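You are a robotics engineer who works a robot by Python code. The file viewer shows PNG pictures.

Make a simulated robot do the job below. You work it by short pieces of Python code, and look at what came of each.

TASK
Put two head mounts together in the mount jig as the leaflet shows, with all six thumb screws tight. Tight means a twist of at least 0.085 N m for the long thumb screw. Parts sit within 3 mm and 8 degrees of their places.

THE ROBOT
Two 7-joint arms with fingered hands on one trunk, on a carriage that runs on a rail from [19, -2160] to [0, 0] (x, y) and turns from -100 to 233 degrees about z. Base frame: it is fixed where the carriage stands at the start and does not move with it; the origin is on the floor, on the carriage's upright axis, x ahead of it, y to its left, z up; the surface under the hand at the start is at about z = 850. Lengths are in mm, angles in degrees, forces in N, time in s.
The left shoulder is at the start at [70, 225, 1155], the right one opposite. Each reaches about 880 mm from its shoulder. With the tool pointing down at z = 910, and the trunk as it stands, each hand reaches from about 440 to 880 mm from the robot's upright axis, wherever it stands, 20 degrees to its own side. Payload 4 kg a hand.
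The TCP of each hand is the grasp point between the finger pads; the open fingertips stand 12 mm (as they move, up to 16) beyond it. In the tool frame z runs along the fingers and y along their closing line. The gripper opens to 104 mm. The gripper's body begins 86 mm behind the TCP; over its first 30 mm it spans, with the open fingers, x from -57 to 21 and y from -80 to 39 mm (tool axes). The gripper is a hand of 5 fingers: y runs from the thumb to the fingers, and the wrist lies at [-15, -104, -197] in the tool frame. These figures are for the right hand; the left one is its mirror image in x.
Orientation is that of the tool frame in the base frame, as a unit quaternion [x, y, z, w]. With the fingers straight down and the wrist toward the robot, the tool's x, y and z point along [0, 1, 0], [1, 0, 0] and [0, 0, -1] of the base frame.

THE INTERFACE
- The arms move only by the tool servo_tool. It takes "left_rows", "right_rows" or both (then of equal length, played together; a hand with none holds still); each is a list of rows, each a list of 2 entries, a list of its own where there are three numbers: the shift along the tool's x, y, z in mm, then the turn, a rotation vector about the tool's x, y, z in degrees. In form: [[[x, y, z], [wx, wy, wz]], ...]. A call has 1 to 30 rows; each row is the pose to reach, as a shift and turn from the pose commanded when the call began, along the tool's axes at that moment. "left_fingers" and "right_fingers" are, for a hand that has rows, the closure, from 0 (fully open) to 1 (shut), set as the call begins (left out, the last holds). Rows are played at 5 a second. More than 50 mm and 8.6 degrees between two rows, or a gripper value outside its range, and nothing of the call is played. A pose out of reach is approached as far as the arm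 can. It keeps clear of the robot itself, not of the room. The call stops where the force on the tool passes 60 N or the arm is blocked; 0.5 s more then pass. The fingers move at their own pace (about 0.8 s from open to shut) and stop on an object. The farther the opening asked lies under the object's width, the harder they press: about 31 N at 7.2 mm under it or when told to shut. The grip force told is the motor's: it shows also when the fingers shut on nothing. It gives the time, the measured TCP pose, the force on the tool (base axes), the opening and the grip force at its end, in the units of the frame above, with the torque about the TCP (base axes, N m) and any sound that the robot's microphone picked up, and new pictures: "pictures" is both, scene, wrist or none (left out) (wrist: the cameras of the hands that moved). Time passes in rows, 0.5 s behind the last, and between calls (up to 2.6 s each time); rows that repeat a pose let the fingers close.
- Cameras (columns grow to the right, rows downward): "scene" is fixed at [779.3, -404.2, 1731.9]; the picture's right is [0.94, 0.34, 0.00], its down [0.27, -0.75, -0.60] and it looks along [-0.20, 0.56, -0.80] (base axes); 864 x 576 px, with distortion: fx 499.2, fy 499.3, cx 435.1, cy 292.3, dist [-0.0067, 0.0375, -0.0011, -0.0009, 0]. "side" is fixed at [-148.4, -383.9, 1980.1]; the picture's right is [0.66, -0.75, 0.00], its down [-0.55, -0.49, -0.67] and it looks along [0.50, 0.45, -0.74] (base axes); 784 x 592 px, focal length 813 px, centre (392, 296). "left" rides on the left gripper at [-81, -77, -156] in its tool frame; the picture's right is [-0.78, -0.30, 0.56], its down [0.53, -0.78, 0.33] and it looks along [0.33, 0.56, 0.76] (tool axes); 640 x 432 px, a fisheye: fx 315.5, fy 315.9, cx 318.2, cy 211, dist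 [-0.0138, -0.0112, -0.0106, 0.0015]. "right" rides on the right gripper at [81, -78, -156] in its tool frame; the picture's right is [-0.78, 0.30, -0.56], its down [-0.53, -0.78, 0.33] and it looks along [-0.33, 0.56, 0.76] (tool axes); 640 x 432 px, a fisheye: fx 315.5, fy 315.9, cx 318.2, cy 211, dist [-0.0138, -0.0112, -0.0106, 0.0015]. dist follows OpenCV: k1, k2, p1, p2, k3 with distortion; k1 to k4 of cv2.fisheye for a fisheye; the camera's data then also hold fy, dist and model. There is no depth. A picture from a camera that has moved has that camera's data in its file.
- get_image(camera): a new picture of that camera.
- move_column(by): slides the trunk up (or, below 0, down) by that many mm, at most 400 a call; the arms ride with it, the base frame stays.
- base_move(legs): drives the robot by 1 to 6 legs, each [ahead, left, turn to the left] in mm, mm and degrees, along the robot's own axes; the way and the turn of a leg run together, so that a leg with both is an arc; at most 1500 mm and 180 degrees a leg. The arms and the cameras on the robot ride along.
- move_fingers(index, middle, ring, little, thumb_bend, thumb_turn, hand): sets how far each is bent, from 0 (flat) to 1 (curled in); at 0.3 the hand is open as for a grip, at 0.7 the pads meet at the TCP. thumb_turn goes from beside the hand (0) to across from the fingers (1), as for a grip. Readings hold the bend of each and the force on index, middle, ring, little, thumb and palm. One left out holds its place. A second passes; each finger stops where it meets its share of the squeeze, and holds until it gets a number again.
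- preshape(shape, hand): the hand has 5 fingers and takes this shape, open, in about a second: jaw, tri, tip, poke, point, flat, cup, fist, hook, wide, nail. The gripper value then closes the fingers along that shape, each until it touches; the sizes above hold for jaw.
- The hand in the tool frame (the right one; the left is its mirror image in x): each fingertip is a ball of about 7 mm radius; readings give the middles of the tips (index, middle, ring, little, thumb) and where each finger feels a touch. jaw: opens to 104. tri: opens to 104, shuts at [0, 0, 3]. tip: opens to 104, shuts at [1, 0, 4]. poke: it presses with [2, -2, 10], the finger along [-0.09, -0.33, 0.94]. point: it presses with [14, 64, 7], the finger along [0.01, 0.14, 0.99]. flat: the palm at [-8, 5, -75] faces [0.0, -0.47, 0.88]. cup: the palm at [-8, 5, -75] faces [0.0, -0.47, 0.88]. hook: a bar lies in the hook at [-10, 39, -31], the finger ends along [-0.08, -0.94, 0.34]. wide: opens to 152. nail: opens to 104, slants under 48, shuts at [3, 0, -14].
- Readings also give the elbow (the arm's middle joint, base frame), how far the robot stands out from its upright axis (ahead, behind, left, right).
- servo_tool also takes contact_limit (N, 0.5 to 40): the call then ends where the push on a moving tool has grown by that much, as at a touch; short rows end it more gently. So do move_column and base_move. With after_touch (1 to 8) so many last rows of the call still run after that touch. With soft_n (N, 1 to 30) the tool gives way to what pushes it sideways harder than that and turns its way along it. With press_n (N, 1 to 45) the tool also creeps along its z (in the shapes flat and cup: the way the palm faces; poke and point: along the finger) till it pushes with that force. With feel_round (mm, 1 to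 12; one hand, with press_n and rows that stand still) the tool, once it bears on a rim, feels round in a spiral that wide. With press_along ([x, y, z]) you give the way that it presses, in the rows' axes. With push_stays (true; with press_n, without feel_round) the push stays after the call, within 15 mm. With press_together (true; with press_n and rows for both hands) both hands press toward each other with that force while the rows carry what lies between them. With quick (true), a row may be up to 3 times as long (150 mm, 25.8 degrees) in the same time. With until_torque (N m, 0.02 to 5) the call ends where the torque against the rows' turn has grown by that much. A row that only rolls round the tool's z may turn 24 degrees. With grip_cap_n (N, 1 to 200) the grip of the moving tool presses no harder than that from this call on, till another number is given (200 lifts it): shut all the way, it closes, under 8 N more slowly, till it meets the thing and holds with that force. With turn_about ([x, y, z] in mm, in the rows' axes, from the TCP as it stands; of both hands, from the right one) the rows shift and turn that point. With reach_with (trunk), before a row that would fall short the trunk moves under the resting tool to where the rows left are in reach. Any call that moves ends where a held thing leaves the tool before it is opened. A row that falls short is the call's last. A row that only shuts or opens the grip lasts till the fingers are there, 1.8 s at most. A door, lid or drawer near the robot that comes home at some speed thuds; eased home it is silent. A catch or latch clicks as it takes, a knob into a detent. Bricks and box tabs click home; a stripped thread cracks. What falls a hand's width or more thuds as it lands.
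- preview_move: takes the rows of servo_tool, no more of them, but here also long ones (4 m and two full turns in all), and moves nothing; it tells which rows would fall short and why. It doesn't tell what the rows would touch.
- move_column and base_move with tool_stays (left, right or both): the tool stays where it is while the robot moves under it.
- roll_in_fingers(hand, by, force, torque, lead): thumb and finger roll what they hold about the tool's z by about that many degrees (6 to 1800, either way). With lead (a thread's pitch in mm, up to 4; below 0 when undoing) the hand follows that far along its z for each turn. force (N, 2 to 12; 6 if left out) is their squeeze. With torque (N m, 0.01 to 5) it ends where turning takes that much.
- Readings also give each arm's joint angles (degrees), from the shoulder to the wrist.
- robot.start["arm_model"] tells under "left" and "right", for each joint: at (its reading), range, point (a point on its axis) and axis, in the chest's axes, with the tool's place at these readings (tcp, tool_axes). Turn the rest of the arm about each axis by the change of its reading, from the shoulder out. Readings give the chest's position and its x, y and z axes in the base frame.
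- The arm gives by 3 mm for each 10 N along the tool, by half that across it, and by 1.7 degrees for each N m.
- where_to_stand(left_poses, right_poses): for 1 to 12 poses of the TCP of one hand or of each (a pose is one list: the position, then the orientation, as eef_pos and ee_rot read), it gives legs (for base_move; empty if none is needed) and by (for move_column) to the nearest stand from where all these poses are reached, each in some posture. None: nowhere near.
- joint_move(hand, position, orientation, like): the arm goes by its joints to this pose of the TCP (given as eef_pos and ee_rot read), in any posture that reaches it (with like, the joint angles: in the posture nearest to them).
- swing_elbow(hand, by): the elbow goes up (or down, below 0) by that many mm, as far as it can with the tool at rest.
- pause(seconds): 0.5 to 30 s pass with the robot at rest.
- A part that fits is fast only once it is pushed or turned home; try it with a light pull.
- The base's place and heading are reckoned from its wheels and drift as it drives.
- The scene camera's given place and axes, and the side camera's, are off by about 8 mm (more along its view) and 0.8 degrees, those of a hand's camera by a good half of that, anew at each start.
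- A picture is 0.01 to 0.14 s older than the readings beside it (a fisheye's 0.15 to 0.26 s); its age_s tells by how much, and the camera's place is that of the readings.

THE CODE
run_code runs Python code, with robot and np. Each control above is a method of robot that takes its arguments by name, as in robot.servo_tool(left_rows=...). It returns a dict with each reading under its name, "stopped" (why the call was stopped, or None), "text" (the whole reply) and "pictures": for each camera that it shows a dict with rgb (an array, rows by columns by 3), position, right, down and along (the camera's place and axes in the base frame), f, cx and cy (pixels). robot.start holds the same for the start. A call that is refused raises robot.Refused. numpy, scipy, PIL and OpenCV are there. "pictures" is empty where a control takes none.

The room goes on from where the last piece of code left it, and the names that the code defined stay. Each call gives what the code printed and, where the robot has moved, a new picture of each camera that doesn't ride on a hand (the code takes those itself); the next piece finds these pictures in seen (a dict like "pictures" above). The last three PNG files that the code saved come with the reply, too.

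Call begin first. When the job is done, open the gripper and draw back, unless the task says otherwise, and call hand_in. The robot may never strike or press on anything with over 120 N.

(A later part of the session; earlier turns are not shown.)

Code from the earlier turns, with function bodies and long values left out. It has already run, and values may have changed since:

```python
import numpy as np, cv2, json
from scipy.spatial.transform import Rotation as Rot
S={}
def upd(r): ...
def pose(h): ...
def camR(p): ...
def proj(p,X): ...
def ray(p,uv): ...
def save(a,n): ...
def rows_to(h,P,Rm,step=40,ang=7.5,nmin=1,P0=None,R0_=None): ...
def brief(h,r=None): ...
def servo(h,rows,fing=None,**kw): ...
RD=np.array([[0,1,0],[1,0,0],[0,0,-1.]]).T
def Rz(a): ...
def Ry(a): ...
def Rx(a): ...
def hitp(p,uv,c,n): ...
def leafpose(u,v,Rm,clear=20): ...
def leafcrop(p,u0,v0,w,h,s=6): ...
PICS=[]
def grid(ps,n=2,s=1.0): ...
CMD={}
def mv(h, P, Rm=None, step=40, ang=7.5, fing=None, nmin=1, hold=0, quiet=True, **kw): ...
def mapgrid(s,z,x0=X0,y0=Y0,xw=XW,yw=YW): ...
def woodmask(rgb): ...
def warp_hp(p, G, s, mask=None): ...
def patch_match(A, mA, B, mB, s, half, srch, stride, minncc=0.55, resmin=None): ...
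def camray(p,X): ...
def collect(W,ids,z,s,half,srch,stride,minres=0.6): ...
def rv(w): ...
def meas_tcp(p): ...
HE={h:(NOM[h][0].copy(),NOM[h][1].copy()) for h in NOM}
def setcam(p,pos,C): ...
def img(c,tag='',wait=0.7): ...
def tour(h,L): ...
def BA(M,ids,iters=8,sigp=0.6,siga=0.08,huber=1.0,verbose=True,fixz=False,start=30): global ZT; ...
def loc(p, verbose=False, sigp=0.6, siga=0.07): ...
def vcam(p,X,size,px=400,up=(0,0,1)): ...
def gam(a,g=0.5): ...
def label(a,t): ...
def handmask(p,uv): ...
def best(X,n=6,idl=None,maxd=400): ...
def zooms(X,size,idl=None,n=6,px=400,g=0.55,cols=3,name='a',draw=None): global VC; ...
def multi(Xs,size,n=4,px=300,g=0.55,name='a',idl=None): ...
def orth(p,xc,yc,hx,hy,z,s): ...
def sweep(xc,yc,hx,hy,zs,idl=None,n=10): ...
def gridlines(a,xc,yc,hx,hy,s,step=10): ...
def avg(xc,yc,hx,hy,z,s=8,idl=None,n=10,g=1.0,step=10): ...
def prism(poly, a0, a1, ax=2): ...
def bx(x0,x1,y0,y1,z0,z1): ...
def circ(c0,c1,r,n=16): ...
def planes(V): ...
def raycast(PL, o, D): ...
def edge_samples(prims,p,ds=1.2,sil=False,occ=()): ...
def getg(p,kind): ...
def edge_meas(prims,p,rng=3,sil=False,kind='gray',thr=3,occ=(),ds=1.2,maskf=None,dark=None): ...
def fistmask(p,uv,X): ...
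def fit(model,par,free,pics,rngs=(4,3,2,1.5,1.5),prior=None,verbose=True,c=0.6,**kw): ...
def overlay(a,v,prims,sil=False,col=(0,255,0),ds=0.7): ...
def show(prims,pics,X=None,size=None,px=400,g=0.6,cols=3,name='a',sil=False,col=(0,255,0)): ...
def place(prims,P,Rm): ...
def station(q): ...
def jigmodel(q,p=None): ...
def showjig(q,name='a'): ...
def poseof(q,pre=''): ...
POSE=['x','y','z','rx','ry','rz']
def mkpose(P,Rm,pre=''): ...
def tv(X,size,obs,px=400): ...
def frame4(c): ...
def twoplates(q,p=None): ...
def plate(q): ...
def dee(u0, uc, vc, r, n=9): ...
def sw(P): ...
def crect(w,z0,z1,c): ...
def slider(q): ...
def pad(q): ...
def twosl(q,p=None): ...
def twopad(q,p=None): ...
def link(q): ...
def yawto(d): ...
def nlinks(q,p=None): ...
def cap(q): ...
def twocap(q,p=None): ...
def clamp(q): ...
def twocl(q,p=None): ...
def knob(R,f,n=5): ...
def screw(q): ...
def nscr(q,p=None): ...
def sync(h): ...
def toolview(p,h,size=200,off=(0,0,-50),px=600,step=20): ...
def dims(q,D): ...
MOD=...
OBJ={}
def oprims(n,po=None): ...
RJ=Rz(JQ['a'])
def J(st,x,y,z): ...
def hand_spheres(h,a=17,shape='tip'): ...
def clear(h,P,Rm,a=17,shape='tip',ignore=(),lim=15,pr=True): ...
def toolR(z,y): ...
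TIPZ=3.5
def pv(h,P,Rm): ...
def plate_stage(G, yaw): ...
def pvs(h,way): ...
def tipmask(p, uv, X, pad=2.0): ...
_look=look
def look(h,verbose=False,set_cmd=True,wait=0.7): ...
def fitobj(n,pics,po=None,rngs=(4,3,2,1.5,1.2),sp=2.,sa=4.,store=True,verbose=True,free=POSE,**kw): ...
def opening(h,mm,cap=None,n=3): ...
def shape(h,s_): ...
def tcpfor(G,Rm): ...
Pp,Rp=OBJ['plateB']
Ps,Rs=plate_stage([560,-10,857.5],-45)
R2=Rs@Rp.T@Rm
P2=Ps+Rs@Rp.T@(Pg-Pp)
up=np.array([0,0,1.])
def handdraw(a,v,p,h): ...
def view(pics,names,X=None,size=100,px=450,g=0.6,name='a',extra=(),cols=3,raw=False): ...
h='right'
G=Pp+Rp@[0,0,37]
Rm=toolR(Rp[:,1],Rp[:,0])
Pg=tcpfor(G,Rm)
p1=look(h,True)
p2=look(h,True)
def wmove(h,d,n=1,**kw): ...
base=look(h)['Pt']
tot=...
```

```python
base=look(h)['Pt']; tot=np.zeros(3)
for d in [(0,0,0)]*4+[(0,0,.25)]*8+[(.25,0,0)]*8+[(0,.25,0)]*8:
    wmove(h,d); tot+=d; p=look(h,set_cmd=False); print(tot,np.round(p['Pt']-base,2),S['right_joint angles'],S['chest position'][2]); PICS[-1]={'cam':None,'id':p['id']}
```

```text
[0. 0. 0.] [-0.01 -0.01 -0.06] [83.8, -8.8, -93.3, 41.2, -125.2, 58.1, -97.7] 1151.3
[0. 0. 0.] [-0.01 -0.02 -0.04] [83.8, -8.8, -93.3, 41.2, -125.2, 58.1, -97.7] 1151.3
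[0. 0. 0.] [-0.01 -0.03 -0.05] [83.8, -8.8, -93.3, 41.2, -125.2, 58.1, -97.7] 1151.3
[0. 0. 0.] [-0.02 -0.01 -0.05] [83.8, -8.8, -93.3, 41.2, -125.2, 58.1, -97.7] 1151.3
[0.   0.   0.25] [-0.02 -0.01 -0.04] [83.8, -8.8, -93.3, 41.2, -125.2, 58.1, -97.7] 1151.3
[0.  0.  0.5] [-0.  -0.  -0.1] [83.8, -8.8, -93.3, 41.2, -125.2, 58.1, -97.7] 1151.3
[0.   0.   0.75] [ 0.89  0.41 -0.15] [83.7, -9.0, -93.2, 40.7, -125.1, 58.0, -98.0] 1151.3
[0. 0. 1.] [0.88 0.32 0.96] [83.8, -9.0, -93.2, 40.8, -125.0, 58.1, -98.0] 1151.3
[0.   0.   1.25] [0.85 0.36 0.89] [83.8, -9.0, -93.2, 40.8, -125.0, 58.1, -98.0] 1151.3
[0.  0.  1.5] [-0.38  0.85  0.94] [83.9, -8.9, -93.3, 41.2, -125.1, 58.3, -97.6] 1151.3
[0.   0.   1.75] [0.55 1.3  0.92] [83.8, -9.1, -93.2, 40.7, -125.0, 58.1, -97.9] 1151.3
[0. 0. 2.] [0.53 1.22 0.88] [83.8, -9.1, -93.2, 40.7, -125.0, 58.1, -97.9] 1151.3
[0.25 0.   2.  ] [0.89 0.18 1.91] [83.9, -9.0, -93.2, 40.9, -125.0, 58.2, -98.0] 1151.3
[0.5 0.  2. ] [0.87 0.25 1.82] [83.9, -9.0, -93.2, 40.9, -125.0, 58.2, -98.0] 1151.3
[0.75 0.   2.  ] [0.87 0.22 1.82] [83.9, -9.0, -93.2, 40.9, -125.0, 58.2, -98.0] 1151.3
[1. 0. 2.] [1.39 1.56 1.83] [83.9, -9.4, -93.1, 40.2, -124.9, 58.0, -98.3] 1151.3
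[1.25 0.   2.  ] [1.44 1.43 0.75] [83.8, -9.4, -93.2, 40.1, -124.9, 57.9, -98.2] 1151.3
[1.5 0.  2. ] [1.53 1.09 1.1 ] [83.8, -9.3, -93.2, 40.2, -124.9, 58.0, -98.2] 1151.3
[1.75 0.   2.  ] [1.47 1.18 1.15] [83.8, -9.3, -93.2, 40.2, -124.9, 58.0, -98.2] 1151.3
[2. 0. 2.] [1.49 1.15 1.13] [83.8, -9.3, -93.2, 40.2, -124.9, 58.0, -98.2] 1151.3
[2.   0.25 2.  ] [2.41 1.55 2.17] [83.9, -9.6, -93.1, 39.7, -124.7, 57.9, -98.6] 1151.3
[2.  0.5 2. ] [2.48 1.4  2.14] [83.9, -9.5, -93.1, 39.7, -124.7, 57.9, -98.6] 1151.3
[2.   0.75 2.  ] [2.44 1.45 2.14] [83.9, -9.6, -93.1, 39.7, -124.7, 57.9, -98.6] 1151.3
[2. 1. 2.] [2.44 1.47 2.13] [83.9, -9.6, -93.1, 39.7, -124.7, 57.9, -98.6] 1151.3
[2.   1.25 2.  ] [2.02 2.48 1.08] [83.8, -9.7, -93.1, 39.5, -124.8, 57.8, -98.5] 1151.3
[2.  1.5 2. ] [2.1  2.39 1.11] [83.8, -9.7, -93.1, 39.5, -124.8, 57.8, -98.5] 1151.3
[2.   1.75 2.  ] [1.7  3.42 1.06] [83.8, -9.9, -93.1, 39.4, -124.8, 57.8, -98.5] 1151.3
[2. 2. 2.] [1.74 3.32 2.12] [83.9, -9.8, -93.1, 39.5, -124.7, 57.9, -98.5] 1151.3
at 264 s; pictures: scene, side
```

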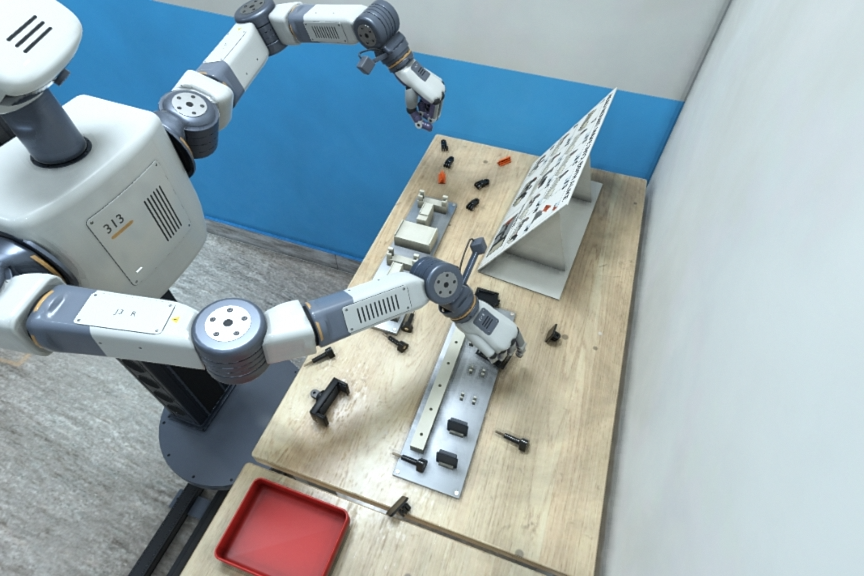

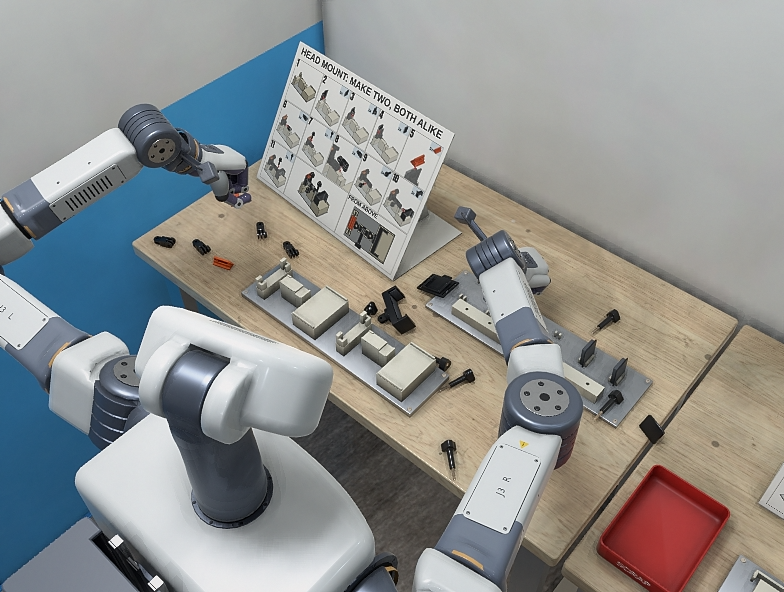

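```python
def look(h,verbose=False,gain=None,wait=0.7,set_cmd=True):
    p=_look(h,verbose,False,wait); p['hands']={}
    if set_cmd:
        P0,R0_=CMD[h]; e=p['Pt']-P0; g=gain if gain is not None else (0.5 if np.linalg.norm(e)<1.3 else 0.8)
        w=Rot.from_matrix(p['Rt']@R0_.T).as_rotvec(degrees=True)
        CMD[h]=(P0+g*e,rv(max(g,0.7)*w)@R0_)
    TRUE[h]=(p['Pt'],p['Rt'])
    for hh in('left','right'):
        T=np.array(S[hh+'_fingertips']); P,Rm=(p['Pt'],p['Rt']) if hh==h else CMD[hh]
        p['hands'][hh]=(P,Rm,(T[0,1]-T[4,1])/2 if S[hh+'_shape']!='fist' else 15,'tri' if S[hh+'_shape']=='tri' else 'tip')
    return p
TRUE={}
def fine(h,P,Rm,tol=0.7,n=4,w=(1,1,1),verbose=True,**kw):
    for i in range(n):
        r=mv(h,P,Rm,**kw); p=look(h); e=p['Pt']-P; ea=Rot.from_matrix(p['Rt']@Rm.T).as_rotvec(degrees=True)
        if r['stopped'] or (np.linalg.norm(e*np.array(w))<tol and np.linalg.norm(ea)<0.6): break
    if verbose: print('  fine',i+1,'e',np.round(e,2),'ea',np.round(ea,2),'nm',p['nm'])
    return p
def grip(h,cap=8,n=5,**kw):
    r=servo(h,[[[0,0,0],[0,0,0]]]*n,1.0,grip_cap_n=cap,**kw); T=np.array(S[h+'_fingertips'])
    print('  grip open',S[h+'_opening'],'force',S[h+'_grip_force'],'ff',S[h+'_finger forces'],'F',S[h+'_wrist_force'],'tips',T[0],T[4],r['stopped']); return r
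HELD={}
def sethold(h,n,p):
    P,Rm=OBJ[n]; HELD[h]=(n,p['Rt'].T@(P-p['Pt']),p['Rt'].T@Rm)
def heldpose(h,P,Rm): n,t,Q=HELD[h]; return P+Rm@t,Rm@Q
def tcp_of(h,Po,Ro): n,t,Q=HELD[h]; Rm=Ro@Q.T; return Po-Rm@t,Rm
def inhand(h,extra=(),p=None,**kw):
    p=p or look(h); n=HELD[h][0]; OBJ[n]=heldpose(h,p['Pt'],p['Rt']); fitobj(n,[p]+list(extra),**kw); sethold(h,n,p); return p
look(h,gain=1)
fine(h,Pg-12*Rm[:,2],Rm)
mv(h,Pg,Rm,step=4,contact_limit=3,quiet=False); p=look(h); print(p['Pt']-Pg)
grip(h,8); p3=look(h); sethold(h,'plateB',p3); inhand(h,p=p3)
wmove(h,[0,0,15],3); wmove(h,[0,0,35]); p4=inhand(h); brief(h); print(HELD[h])
view([p3,p4],['plateB'],size=130,X=(OBJ['plateB'][0]+[5,25,-15]))
```

```text
fine 1 e [-0.06  0.09 -0.31] ea [-0.3   0.04 -0.05] nm 895
right pos [742.4 122.4 877.8] F [-0.2, 1.4, 0.3] T [-0.01, 0.0, -0.02] open 74.7 grip 0.0 ff [0.0, 0.1, 0.1, 0.1, 0.0, 0.0] stop None
[ 0.288  0.291 -0.138]
  grip open 59.2 force 8.1 ff [7.4, 0.1, 0.0, 0.0, 7.6, 0.0] F [0.1, -1.0, 1.1] tips [ 0.1 35.9  3.9] [ -0.3 -38.4   3.2] None
  fit plateB n 228 med 0.14 d [ 0.53 -1.16 -0.72] da [-0.7 -0.2 -0.6] sd [0.46 0.23 1.02 0.9  1.01 0.23]
  fit plateB n 207 med 0.16 d [ 0.18 -0.05 -0.75] da [ 2.  -0.8  0.1] sd [0.46 0.22 1.   0.94 1.03 0.25]
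right pos [740.9 122.9 925.3] F [0.2, -0.6, -0.4] T [-0.02, 0.0, 0.01] open 59.2 grip 7.9 ff [7.6, 0.1, 0.1, 0.1, 7.5, 0.0] stop None
('plateB', array([-38.666,   0.497,   5.278]), array([[-0.007,  0.027,  1.   ],
       [ 1.   ,  0.005,  0.007],
       [-0.005,  1.   , -0.027]]))
at 273 s; pictures: scene, side, a.png
```

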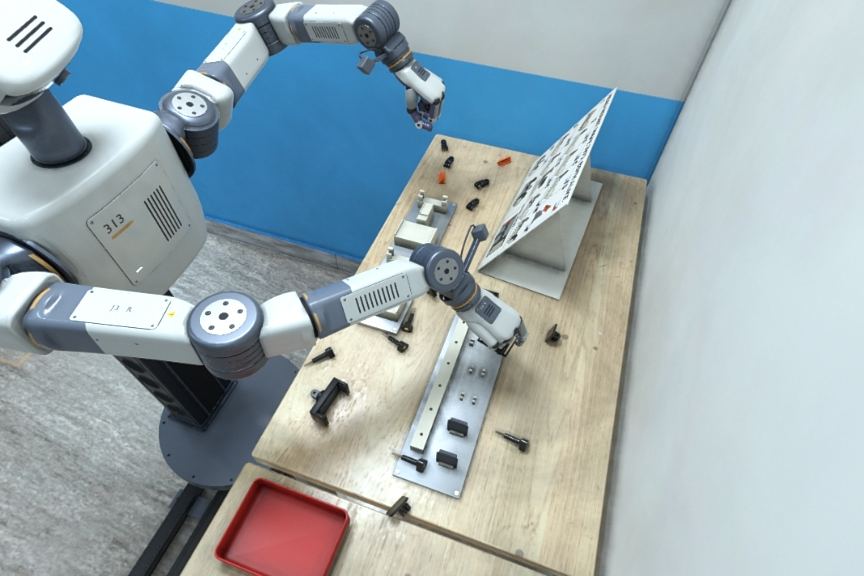

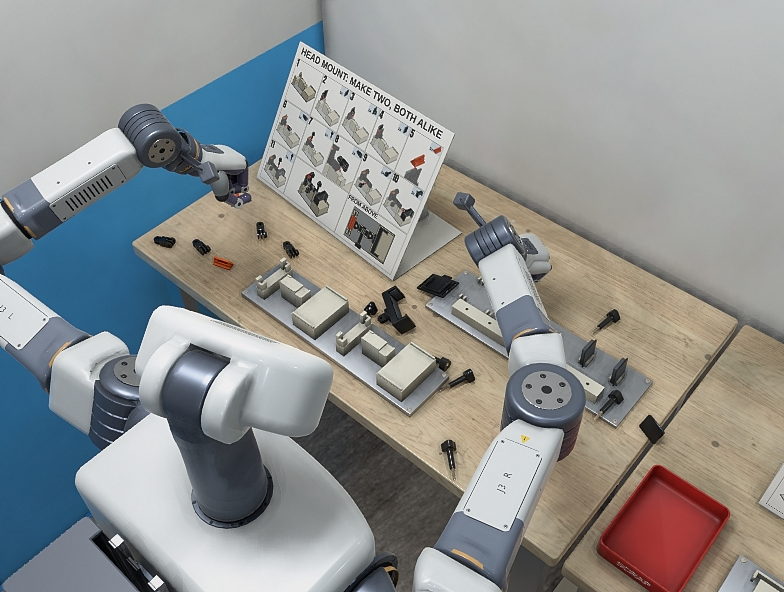

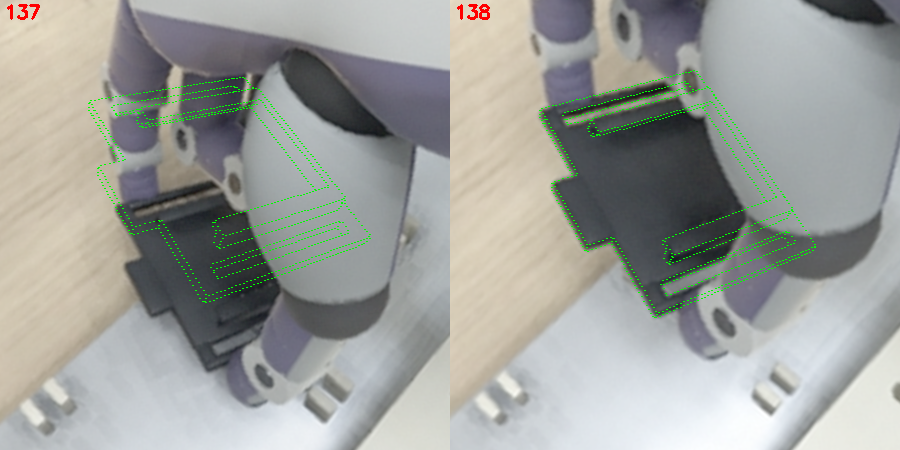

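```python
res=[]
for x in(560,580,600):
  for y in(-70,-50,-30,-10,10):
    for yaw in(-75,-85,-90):
        Rm=Rz(yaw)@Rx(45)@RD; G=np.array([x,y,857.5]); o=clear('left',tcpfor(G,Rm),Rm,46,ignore=['table','plateB'],lim=60,pr=False)
        Ps,Rs=plate_stage(G,yaw); P2,R2=tcp_of('right',Ps,Rs); o2=clear('right',P2,R2,46,ignore=['table','plateB'],lim=60,pr=False)
        res.append((min(o[0][0],o2[0][0]),x,y,yaw,o[0][1:],o2[0][1:]))
res.sort(reverse=True)
for r_ in res[:8]:
    _,x,y,yaw,_,_=r_; G=np.array([x,y,857.5]); Ps,Rs=plate_stage(G,yaw); P2,R2=tcp_of('right',Ps,Rs); Rm=Rz(yaw)@Rx(45)@RD
    print(r_,pvs('right',[(P2+70*up,Rz(40)@RD),(P2+70*up,R2),(P2,R2)])[:120],'|',pvs('left',[(G+[0,100,200],Rz(-45)@RD),(G+80*up,Rm),(G,Rm)])[:120])
```

```text
(21.7, 580, -50, -75, ('clampB', 'index'), ('rack', 'little')) (5 rows) right hand would fall short: row 3, 4, 5 (row 3: joint 7 at its end (1 is at the shoulder); short by 0.0 mm and | (5 rows) left hand would fall short: row 2, 3, 4, 5 (row 2: the arm would meet the other arm; short by 83.0 mm and 8.0 d
(20.2, 580, -70, -90, ('clampB', 'index'), ('rack', 'little')) (5 rows) right hand would fall short: row 3, 4, 5 (row 3: joint 7 at its end (1 is at the shoulder); short by 1.0 mm and | (5 rows) left hand would fall short: row 2, 3, 4, 5 (row 2: the arm would meet the other arm; short by 99.0 mm and 9.0 d
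(19.3, 560, -50, -75, ('clampB', 'index'), ('screw4', 'thumb')) (5 rows) right hand would fall short: row 3, 4, 5 (row 3: joint 7 at its end (1 is at the shoulder); short by 0.0 mm and | (5 rows) left hand would fall short: row 2, 3, 4, 5 (row 2: the arm would meet the other arm; short by 67.0 mm and 6.0 d
(19.1, 580, -30, -75, ('clampB', 'index'), ('screw2', 'index')) (5 rows) right hand would fall short: row 3, 4, 5 (row 3: joint 7 at its end (1 is at the shoulder); short by 0.0 mm and | (5 rows) left hand would fall short: row 2, 3, 4, 5 (row 2: the arm would meet the other arm; short by 67.0 mm and 6.0 d
(16.0, 560, -50, -85, ('clampB', 'index'), ('rack', 'little')) (5 rows) right hand would fall short: row 3, 4, 5 (row 3: joint 7 at its end (1 is at the shoulder); short by 0.0 mm and | (5 rows) left hand would fall short: row 2, 3, 4, 5 (row 2: the arm would meet the other arm; short by 67.0 mm and 6.0 d
(15.9, 580, -30, -85, ('clampB', 'index'), ('screw2', 'index')) (5 rows) right hand would fall short: row 3, 4, 5 (row 3: joint 7 at its end (1 is at the shoulder); short by 0.0 mm and | (5 rows) left hand would fall short: row 2, 3, 4, 5 (row 2: the arm would meet the other arm; short by 67.0 mm and 6.0 d
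(15.8, 580, -50, -85, ('clampB', 'index'), ('rack', 'little')) (5 rows) right hand would fall short: row 3, 4, 5 (row 3: joint 7 at its end (1 is at the shoulder); short by 0.0 mm and | (5 rows) left hand would fall short: row 2, 3, 4, 5 (row 2: the arm would meet the other arm; short by 83.0 mm and 8.0 d
(15.8, 580, -50, -90, ('clampB', 'index'), ('rack', 'little')) (5 rows) right hand would fall short: row 3, 4, 5 (row 3: joint 7 at its end (1 is at the shoulder); short by 0.0 mm and | (5 rows) left hand would fall short: row 2, 3, 4, 5 (row 2: the arm would meet the other arm; short by 83.0 mm and 8.0 d
at 273 s; pictures: scene, side
```

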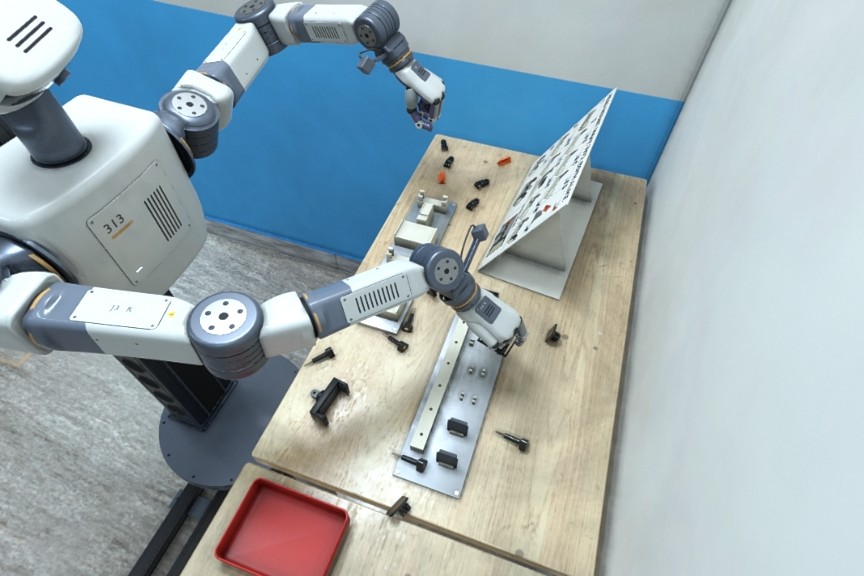

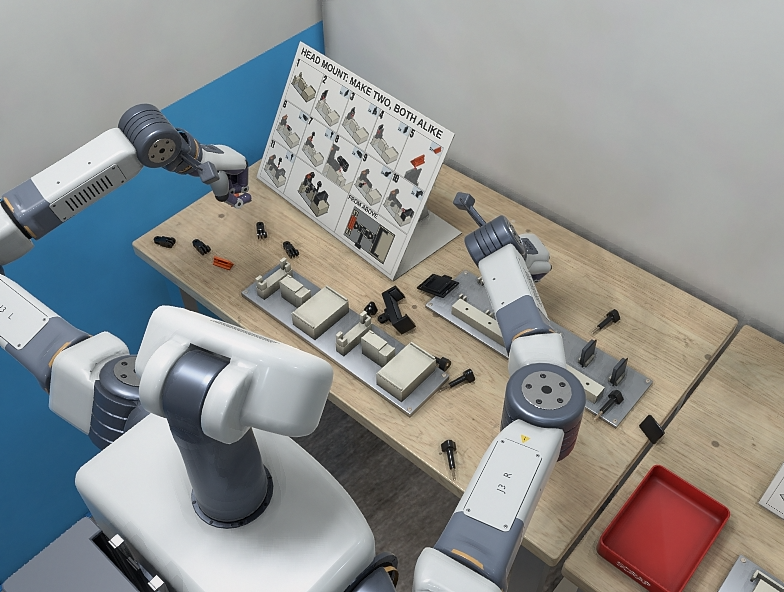

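```python
def lower(h,P,Rm,limit=2.,step=3,**kw):
    r=mv(h,P,Rm,step=step,contact_limit=limit,**kw); p=look(h,gain=1); print('  lower: stop',r['stopped'],'left',np.round(p['Pt']-P,2),'F',S[h+'_wrist_force']); return p
def release(h,extra=10,cap=None):
    w=S[h+'_opening']+3; opening(h,w+1,n=3); opening(h,w+extra,n=3); HELD.pop(h,None)
h='right'
Ps,Rs=plate_stage([555,-10,857.0],-120); P2,R2=tcp_of(h,Ps,Rs); clear(h,P2,R2,46,ignore=['plateB'])
print(pvs(h,[(P2+70*up,R2),(P2,R2)]))
mv(h,P2+80*up,R2); p5=inhand(h); Ps,Rs=plate_stage([555,-10,857.0],-120); P2,R2=tcp_of(h,Ps,Rs)
fine(h,P2+10*up,R2); p=lower(h,P2-3*up,R2,2.); inhand(h,p=p); print(OBJ['plateB'])
release(h); wmove(h,[0,0,30],2); p6=look(h); fitobj('plateB',[p6]); print(OBJ['plateB'])
view([p,p6],['plateB'],size=130)
```

```text
clear [(-0.3, 'table', 'indextip'), (8.4, 'clampB', 'thumb')]
ok
[resync] err 3.8 mm 0.3 deg right pos [555.  -12.5 944.1] F [-0.2, 0.1, -0.5] T [0.04, -0.01, -0.01] open 58.4 grip 8.1 ff [7.6, 0.0, 0.0, 0.0, 7.5, 0.0] stop None
  fit plateB n 208 med 0.15 d [ 0.25  0.19 -0.6 ] da [1.2 1.7 0.4] sd [0.52 0.26 0.94 1.13 0.77 0.42]
[resync] err 3.9 mm 0.7 deg right pos [553.7  -7.3 868.9] F [-0.3, -0.4, -0.6] T [-0.01, 0.03, 0.02] open 58.4 grip 8.0 ff [7.6, 0.0, 0.0, 0.1, 7.6, 0.0] stop None
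  fine 4 e [ 0.23 -0.62  0.21] ea [ 0.22 -0.03 -0.17] nm 452
[resync] err 5.0 mm 0.3 deg right pos [551.9 -12.7 862.5] F [0.2, -1.0, 0.3] T [0.05, -0.02, 0.02] open 57.9 grip 7.9 ff [8.0, 0.1, 0.0, 0.1, 7.6, 0.0] stop stopped in row 5 (right hand): the force on the tool changed by as much as was asked; the commanded pose now lies on the row's line, as far along as the tool got
  lower: stop stopped in row 5 (right hand): the force on the tool changed by as much as was asked; the commanded pose now lies on the row's line, as far along as the tool got left [-0.28 -1.82  3.82] F [-0.1, -0.4, -0.6]
  fit plateB n 207 med 0.19 d [ 0.56  0.09 -0.71] da [ 0.4 -0.2  0.1] sd [0.55 0.24 0.94 1.16 0.8  0.44]
(array([588.178, -30.794, 857.282]), array([[ 0.501,  0.007, -0.866],
       [ 0.866,  0.003,  0.501],
       [ 0.006, -1.   , -0.004]]))
  fit plateB n 517 med 0.17 d [-1.44 -0.61  0.44] da [ 0.1  0.1 -0.6] sd [0.3  0.07 0.44 0.28 0.38 0.17]
(array([586.582, -31.672, 857.66 ]), array([[ 0.51 ,  0.005, -0.86 ],
       [ 0.86 ,  0.005,  0.51 ],
       [ 0.007, -1.   , -0.002]]))
at 288 s; pictures: scene, side, a.png
```

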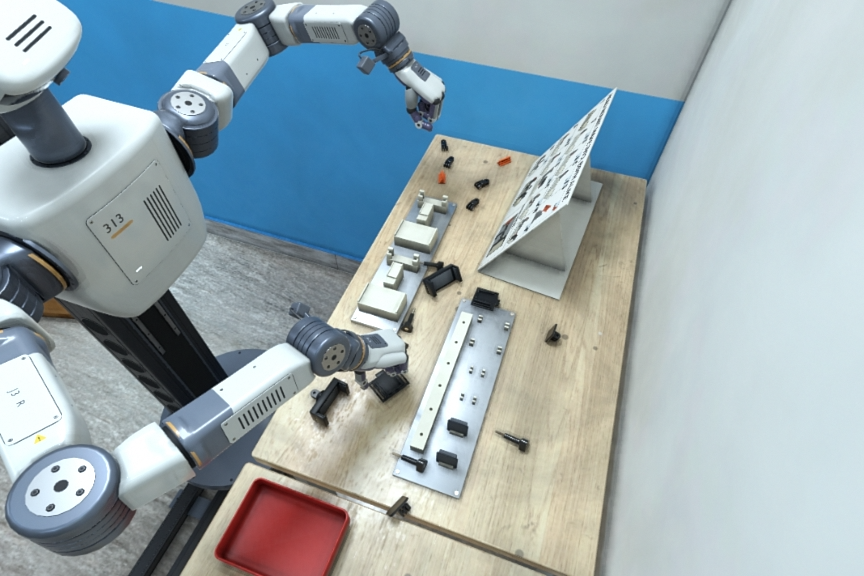

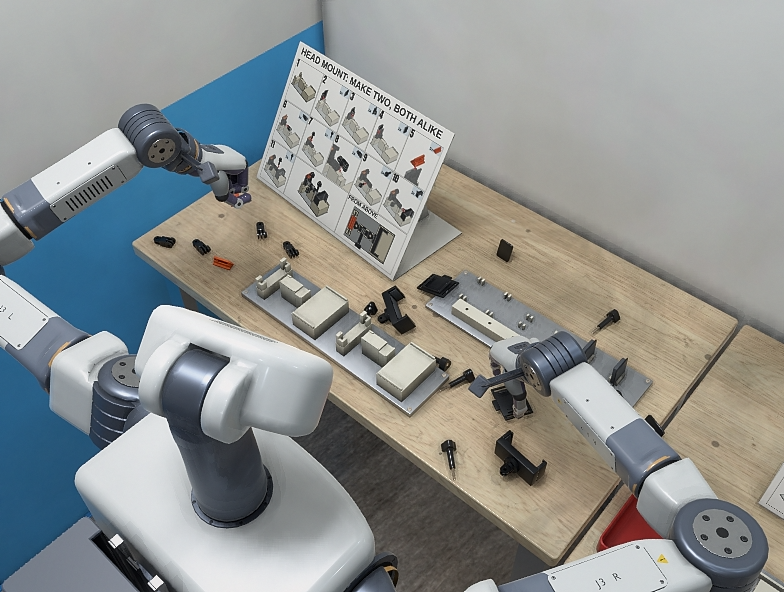

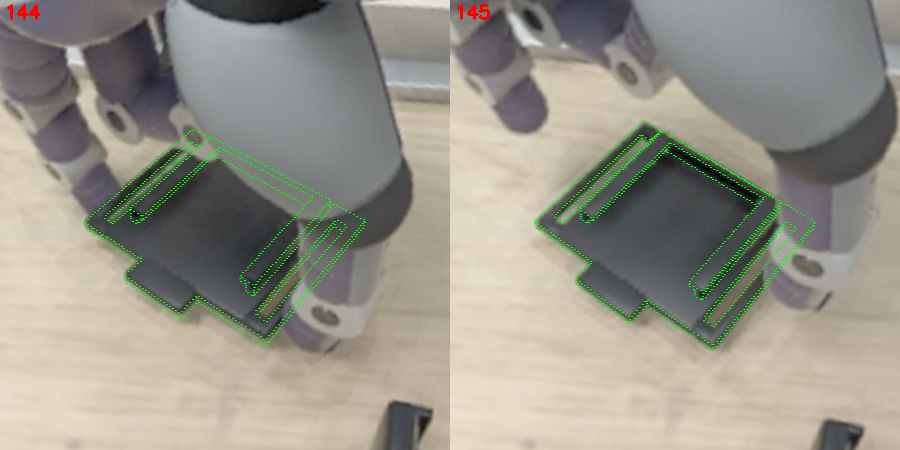

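```python
def mv(h,P,Rm=None,step=40,ang=7.5,fing=None,nmin=1,hold=0,quiet=True,**kw):
    P=np.array(P,float)
    if Rm is None: Rm=CMD[h][1]
    while True:
        P0,R0_=CMD[h]
        rows=rows_to(h,P,Rm,step,ang,nmin,P0,R0_); full=len(rows)+hold<=30
        rows=rows+[rows[-1]]*hold if full else rows[:min(30,len(rows)-1) if len(rows)<=30 else 30]
        r=servo(h,rows,fing,**kw)
        CMD[h]=(P0+R0_@np.array(rows[-1][0]),R0_@Rot.from_rotvec(rows[-1][1],degrees=True).as_matrix())
        if r['stopped'] or full: break
    P1,R1=pose(h)
    e=np.linalg.norm(P1-CMD[h][0]); ea=np.degrees(Rot.from_matrix(R1.T@CMD[h][1]).magnitude())
    if r['stopped'] or e>6 or ea>1.5 or 'press_n' in kw or 'soft_n' in kw:
        print('  [resync] err %.1f mm %.1f deg'%(e,ea),'pos',P1,'F',S[h+'_wrist_force'],'T',S[h+'_wrist_torque'],(r['stopped'] or '')[:100]); CMD[h]=(P1,R1)
    elif not quiet: brief(h)
    return r
def lower(h,P,Rm,limit=2.,step=3,**kw):
    r=mv(h,P,Rm,step=step,contact_limit=limit,**kw); p=look(h,gain=1 if r['stopped'] else None); print('  lower: left',np.round(p['Pt']-P,2),'F',S[h+'_wrist_force']); return p
def pick(h,n,G,Rm,width,extra=12,cap=8,back=None,refit=True,shp='tip',lift=30,app=14,Gloc=None):
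    # G: point between the fingertips; comes in along back (default: against the tool's z)
    back=-Rm[:,2] if back is None else np.array(back,float)
    if S[h+'_shape']!=shp: shape(h,shp)
    opening(h,width+extra); P0,R0_=OBJ[n]; Pg=tcpfor(G,Rm); clear(h,Pg,Rm,(width+extra)/2+7.5,shp,ignore=[n],lim=8)
    mv(h,Pg+40*back,Rm); p1=look(h,gain=1); p2=fine(h,Pg+app*back,Rm,tol=0.9,n=3,step=15)
    if refit: fitobj(n,[p1,p2],sp=1.0,sa=2.)
    P1,R1=OBJ[n]; Pg=Pg+(P1+R1@R0_.T@(np.array(G)-P0)-G)*[1,1,0]
    r=mv(h,Pg,Rm,step=4,contact_limit=3); p=look(h,gain=1 if r['stopped'] else None); e=p['Pt']-Pg; print('  at grasp e',np.round(e,2))
    if np.linalg.norm(e[:2])>0.8 or e[2]>1.0: p=fine(h,Pg+[0,0,max(0,e[2]) if r['stopped'] else 0],Rm,tol=0.8,n=3,contact_limit=3)
    grip(h,cap); p=look(h); sethold(h,n,p)
    if lift: wmove(h,[0,0,8],2); wmove(h,[0,0,lift-8]); p=inhand(h); print('  open',S[h+'_opening'],S[h+'_finger forces'])
    return p
def putdown(h,Po,Ro,over=3,limit=2.,extra=10,lift=30,back=None):
    n=HELD[h][0]; P2,R2=tcp_of(h,Po,Ro); mv(h,P2+35*up,R2); look(h,gain=1); fine(h,P2+6*up,R2,tol=1.2,n=2,step=15)
    p=lower(h,P2-over*up,R2,limit,step=2); OBJ[n]=heldpose(h,p['Pt'],p['Rt'])
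    release(h,extra); wmove(h,lift*(up if back is None else np.array(back)),3); p=look(h); fitobj(n,[p]); return p
Pp,Rp=OBJ['plateB']; G=Pp+Rp@[0,0,28.3]; G[2]=858.2; Rm=toolR(-up,-Rp[:,2])
mv(h,tcpfor(G,Rm)+45*up,Rm)
p=pick(h,'plateB',G,Rm,57,refit=False)
Ps,Rs=plate_stage([560,-10,857.6],-45); P2,R2=tcp_of(h,Ps,Rs); clear(h,P2,R2,42,ignore=['plateB'])
p2=putdown(h,Ps,Rs); print(OBJ['plateB']); view([p2],['plateB'],size=130)
```

```text
clear [(0.4, 'table', 'indextip')]
  fine 1 e [-0.15  0.6   0.26] ea [ 0.13 -0.07  0.26] nm 325
  at grasp e [-0.14 -0.09 -0.02]
  grip open 51.3 force 8.0 ff [8.0, 0.0, 0.0, 0.1, 7.3, 0.1] F [0.7, -0.2, 0.6] tips [ 0.4 32.3  3.7] [  0.  -34.8   2.9] None
  fit plateB n 337 med 0.13 d [-0.72 -1.08  0.11] da [-0.7  0.7 -0.3] sd [0.13 0.3  0.44 0.43 0.34 0.18]
  open 51.1 [7.5, 0.1, 0.0, 0.0, 7.5, 0.1]
  clear [(0.4, 'table', 'indextip'), (9.3, 'clampB', 'thumb')]
  fine 1 e [-0.79 -0.43  0.43] ea [-0.26  0.18  0.37] nm 400
  [resync] err 4.1 mm 0.3 deg pos [566.2  -1.8 862.9] F [0.8, 0.9, 0.3] T [0.01, 0.02, 0.01] stopped in row 5 (right hand): the force on the tool changed by as much as was asked; the commanded 
  lower: left [-0.81  0.58  3.52] F [-0.5, -0.4, 0.4]
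  fit plateB n 453 med 0.14 d [-0.38 -0.25 -0.58] da [ 0.2 -0.5  0.3] sd [0.29 0.06 0.51 0.32 0.47 0.17]
(array([585.607,  17.242, 857.637]), array([[-0.709,  0.006, -0.705],
       [ 0.705, -0.001, -0.709],
       [-0.005, -1.   , -0.003]]))
at 312 s; pictures: scene, side, a.png
```

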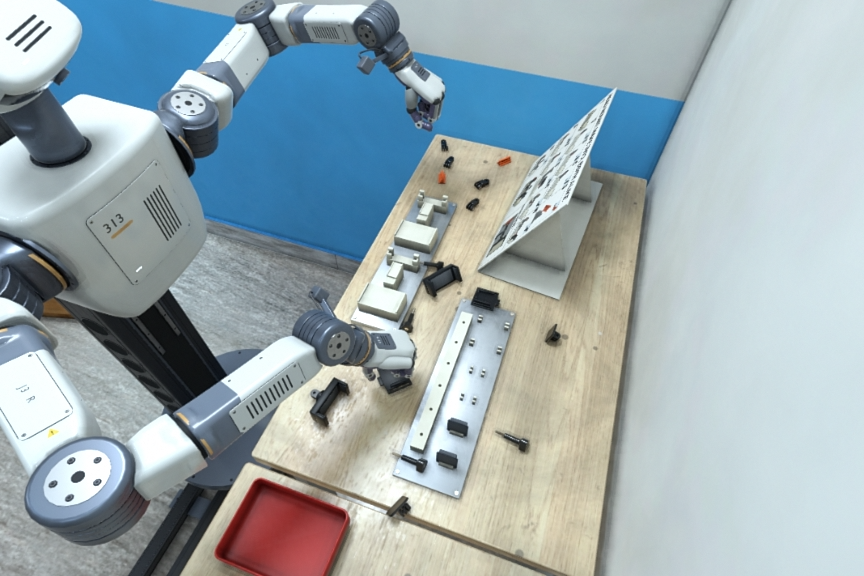

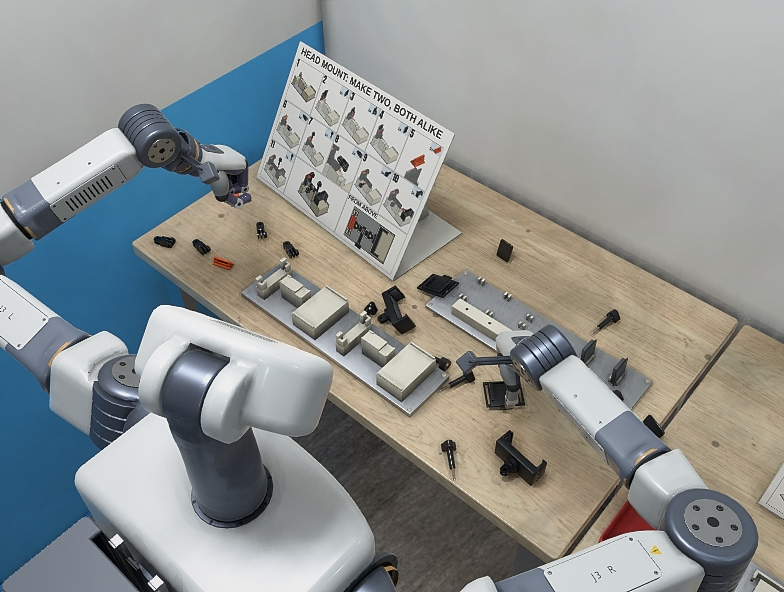

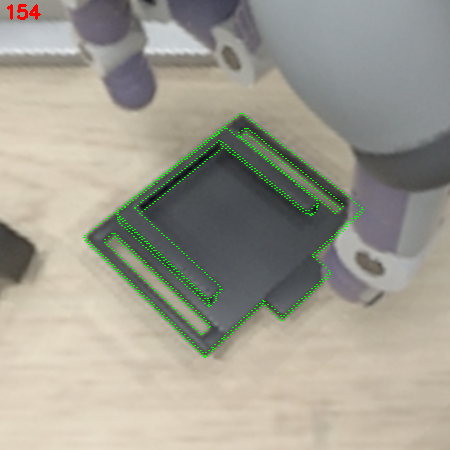

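```python
PARK={'right':(np.array([480,-330,1080.]),RD),'left':(np.array([450,560,1080.]),RD)}
def park(h):
    P,Rm=CMD[h]; mv(h,[P[0],P[1],max(P[2],1020)],Rm); mv(h,*PARK[h])
park('right')
h='left'; sync(h); shape(h,'tip'); opening(h,76)
Pp,Rp=OBJ['plateB']; G=Pp+Rp@[0,0,38]; G[2]=858.0; Rm=Rz(-45)@Rx(45)@RD; Pg=tcpfor(G,Rm)
way=[([520,200,1060],Rz(-30)@RD),(Pg+[0,30,150],Rz(-45)@Rx(20)@RD),(Pg+80*up,Rm),(Pg,Rm)]
print(pvs(h,way))
for P,R_ in way[:-1]: mv(h,P,R_); print(S['left_elbow'],S['left_joint angles'])
p=look(h,True,gain=1); save(p['rgb'],'a')
```

```text
ok
[270.4, 499.4, 1116.7] [76.0, 56.1, -53.5, 116.1, 77.1, -82.6, 25.5]
[385.5, 352.8, 1107.8] [81.1, 25.2, -71.1, 109.1, 51.2, -85.2, 26.5]
[398.5, 291.6, 1086.4] [79.0, 14.5, -89.6, 109.1, 23.4, -93.0, 31.5]
loc n 483 med 0.8 dx [ 0.23  0.63  0.18  0.04 -0.02  0.02] sd [0.04 0.05 0.05 0.02 0.02 0.02]
at 325 s; pictures: scene, side, a.png
```

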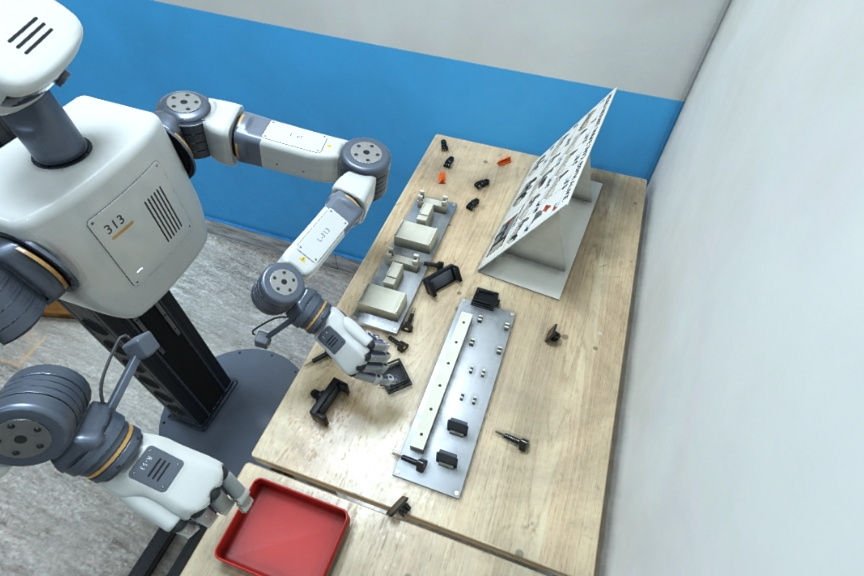

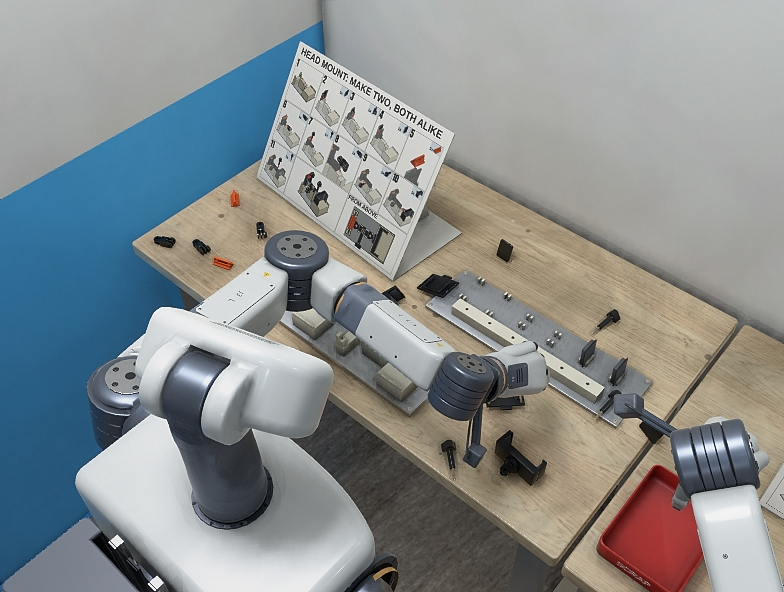

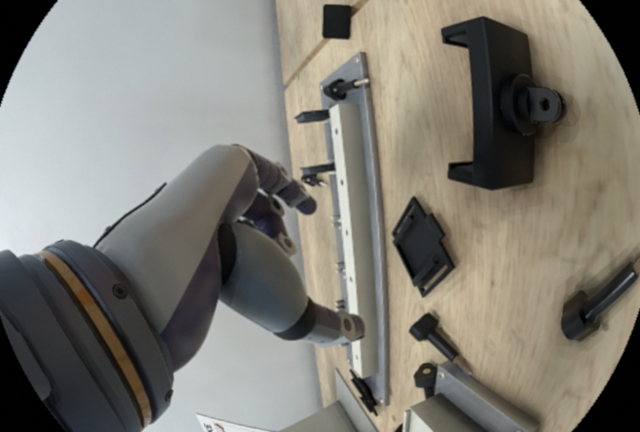

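```python
print(Pg+Rm@HE['left'][0]); clear(h,Pg,Rm,45.5,ignore=['plateB'],lim=40)
p=pick(h,'plateB',G,Rm,63.5,back=up,cap=10,refit=False,lift=40); print(HELD[h]); print(S['left_elbow'])
view([p],['plateB'],size=110,raw=True)
```

```text
[377.12  -71.446 917.397]
  clear [(0.3, 'table', 'indextip'), (21.8, 'clampB', 'thumb'), (29.8, 'screw3', 'thumb'), (32.9, 'screw2', 'thumbtip'), (35.5, 'rack', 'indextip')]
  clear [(0.3, 'table', 'indextip')]
  fine 2 e [ 0.6  -0.39 -0.1 ] ea [0.08 0.05 0.05] nm 216
  at grasp e [-0.56  0.19  2.25]
  fine 1 e [-0.33  0.19 -0.03] ea [ 0.06  0.12 -0.03] nm 100
  grip open 59.0 force 10.1 ff [9.6, 0.0, 0.1, 0.0, 10.0, 0.1] F [0.5, 0.9, 0.0] tips [-0.9 36.9  2.9] [  0.2 -37.5   3.5] None
  fit plateB n 164 med 0.16 d [-2.96  0.31  1.02] da [-2.3  2.2 -0.8] sd [1.28 0.45 0.39 0.27 0.26 0.65]
  open 59.0 [9.6, 0.0, 0.1, 0.0, 9.5, 0.0]
('plateB', array([24.972, -1.626, 29.86 ]), array([[ 0.002, -0.743, -0.67 ],
       [-1.   ,  0.007, -0.011],
       [ 0.013,  0.67 , -0.743]]))
[393.2, 288.9, 1066.9]
at 339 s; pictures: scene, side, a.png
```

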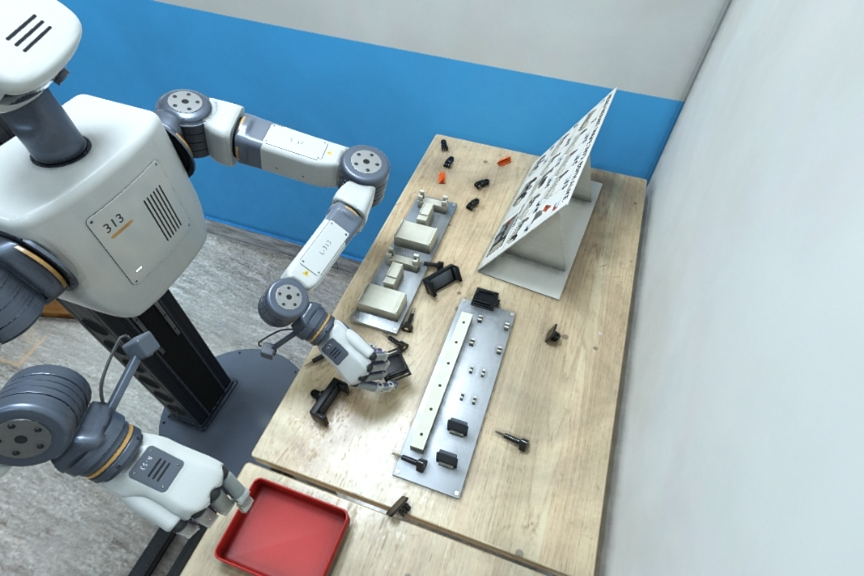

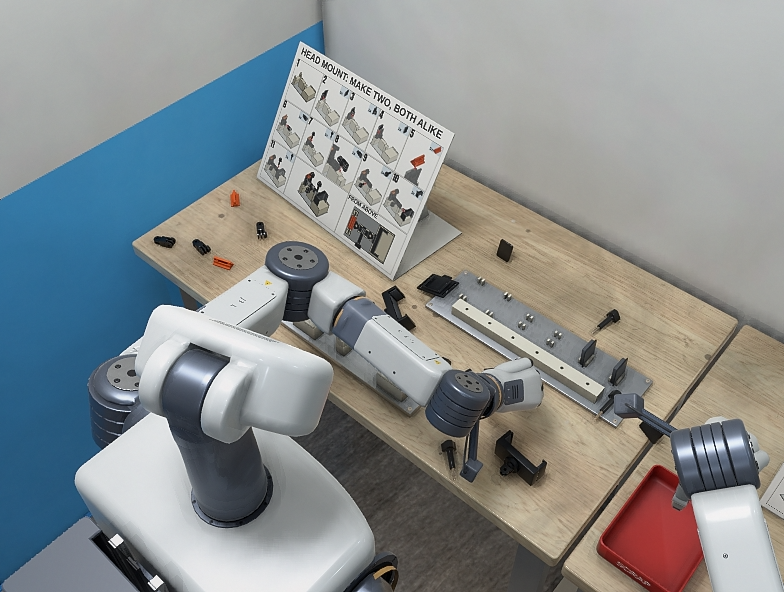

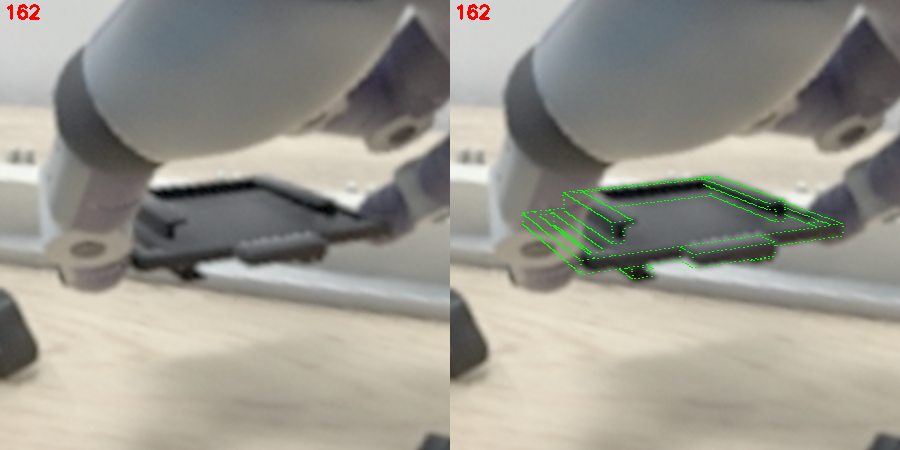

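```python
def halfgap(h):
    T=np.array(S[h+'_fingertips']); return (T[0,1]-T[4,1])/2 if S[h+'_shape']!='fist' else 15
def hand_gap(h,P,Rm,others=None):
    o='left' if h=='right' else 'right'; _,A,ra=hand_spheres(h,halfgap(h)); A=A@Rm.T+P; best_=1e9
    for Po,Ro in (others or [CMD[o]]):
        _,B,rb=hand_spheres(o,halfgap(o)); B=B@Ro.T+Po; best_=min(best_,(np.linalg.norm(A[:,None]-B[None],axis=2)-ra[:,None]-rb[None]).min())
    return best_
def obs_cands(h,X,dirs,dists,others=None,nominal=None,minclear=18,mingap=30):
    X=np.array(X,float); t,C=HE[h]; out=[]; sg=1 if h=='left' else -1; nominal=RD if nominal is None else nominal
    nm,Hs,r=hand_spheres(h,halfgap(h)); k=[i for i,n in enumerate(nm) if n not in('cam','wrist')]
    ign=[HELD[x][0] for x in HELD if x==h]
    for d in dirs:
        d=np.array(d,float); d/=np.linalg.norm(d)
        for du,dv in((120,-100),(190,-90),(130,0),(220,0),(140,100),(200,90),(30,-130)):
            p=dict(PICS[0]); setcam(p,np.zeros(3),C); dt=ray(p,[318+sg*du,211+dv])[0]
            if np.min(np.linalg.norm(np.cross(Hs[k]-t,dt),axis=1)-r[k])<12: continue
            R0_=Rot.align_vectors([-d],[dt])[0].as_matrix()
            for roll in range(0,360,15):
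                Rm=rv(d*roll)@R0_; cost=np.degrees(Rot.from_matrix(Rm@nominal.T).magnitude())
                if cost>100: continue
                for dist in dists:
                    out.append((cost*0.5+dist,X+d*dist-Rm@t,Rm,dist))
    out.sort(key=lambda c:c[0])
    for c in out:
        if (c[1]+Hs@c[2].T)[:,2].min()<880: continue
        if hand_gap(h,c[1],c[2],others)<mingap: continue
        if clear(h,c[1],c[2],halfgap(h),lim=minclear,pr=False,ignore=ign): continue
        yield c
def observer(h,X,dirs,dists=(160,180,210,250),others=None,tries=40,go=True,**kw):
    for i,(cost,P,Rm,dist) in enumerate(obs_cands(h,X,dirs,dists,others,**kw)):
        if i>=tries: break
        P0,R0_=CMD[h]; hi=max(P[2]+60,1010)
        way=[(np.array([P0[0],P0[1],max(P0[2],hi-20)]),R0_),(np.array([P[0],P[1],hi]),Rm),(P,Rm)]
        if pvs(h,way)=='ok':
            print('  observer',h,'try',i,'dist',dist,'P',np.round(P),'z',np.round(Rm[:,2],2),'y',np.round(Rm[:,1],2),'gap %.0f'%hand_gap(h,P,Rm,others))
            if go:
                for w in way: mv(h,*w)
                print('  elbow',S[h+'_elbow'])
            return way
    print('  no observer pose')
RPL=RJ@Rz(180)
h='left'; Po=J(1,0,0,885); P2,R2=tcp_of(h,Po,RPL); clear(h,P2,R2,38,ignore=['plateB'],lim=25)
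way=[(CMD[h][0]+[0,20,110],CMD[h][1]),([500,250,1030],Rz(-20)@RD),(P2+90*up,R2),(P2+45*up,R2)]
print(pvs(h,way))
for w in way: mv(h,*w)
print(S['left_elbow'],S['left_opening']); pl=inhand(h)
sync('right'); opening('right',20)
way=observer('right',J(1,0,0,930),[[-0.25,-1,0.35],[-0.25,-1,0.55]],others=[CMD['left'],(P2,R2)],go=False)
```

```text
clear [(6.5, 'jig', 'indextip')]
ok
[68.1, 567.1, 1161.0] 58.8
  fit plateB n 177 med 0.23 d [-1.07  0.46  1.91] da [1.3 0.4 0.3] sd [0.59 0.32 1.15 0.24 0.6  0.28]
  observer right try 35 dist 210 P [585. 355. 943.] z [ 0.31  0.41 -0.86] y [0.46 0.73 0.52] gap 97
at 350 s; pictures: scene, side
```

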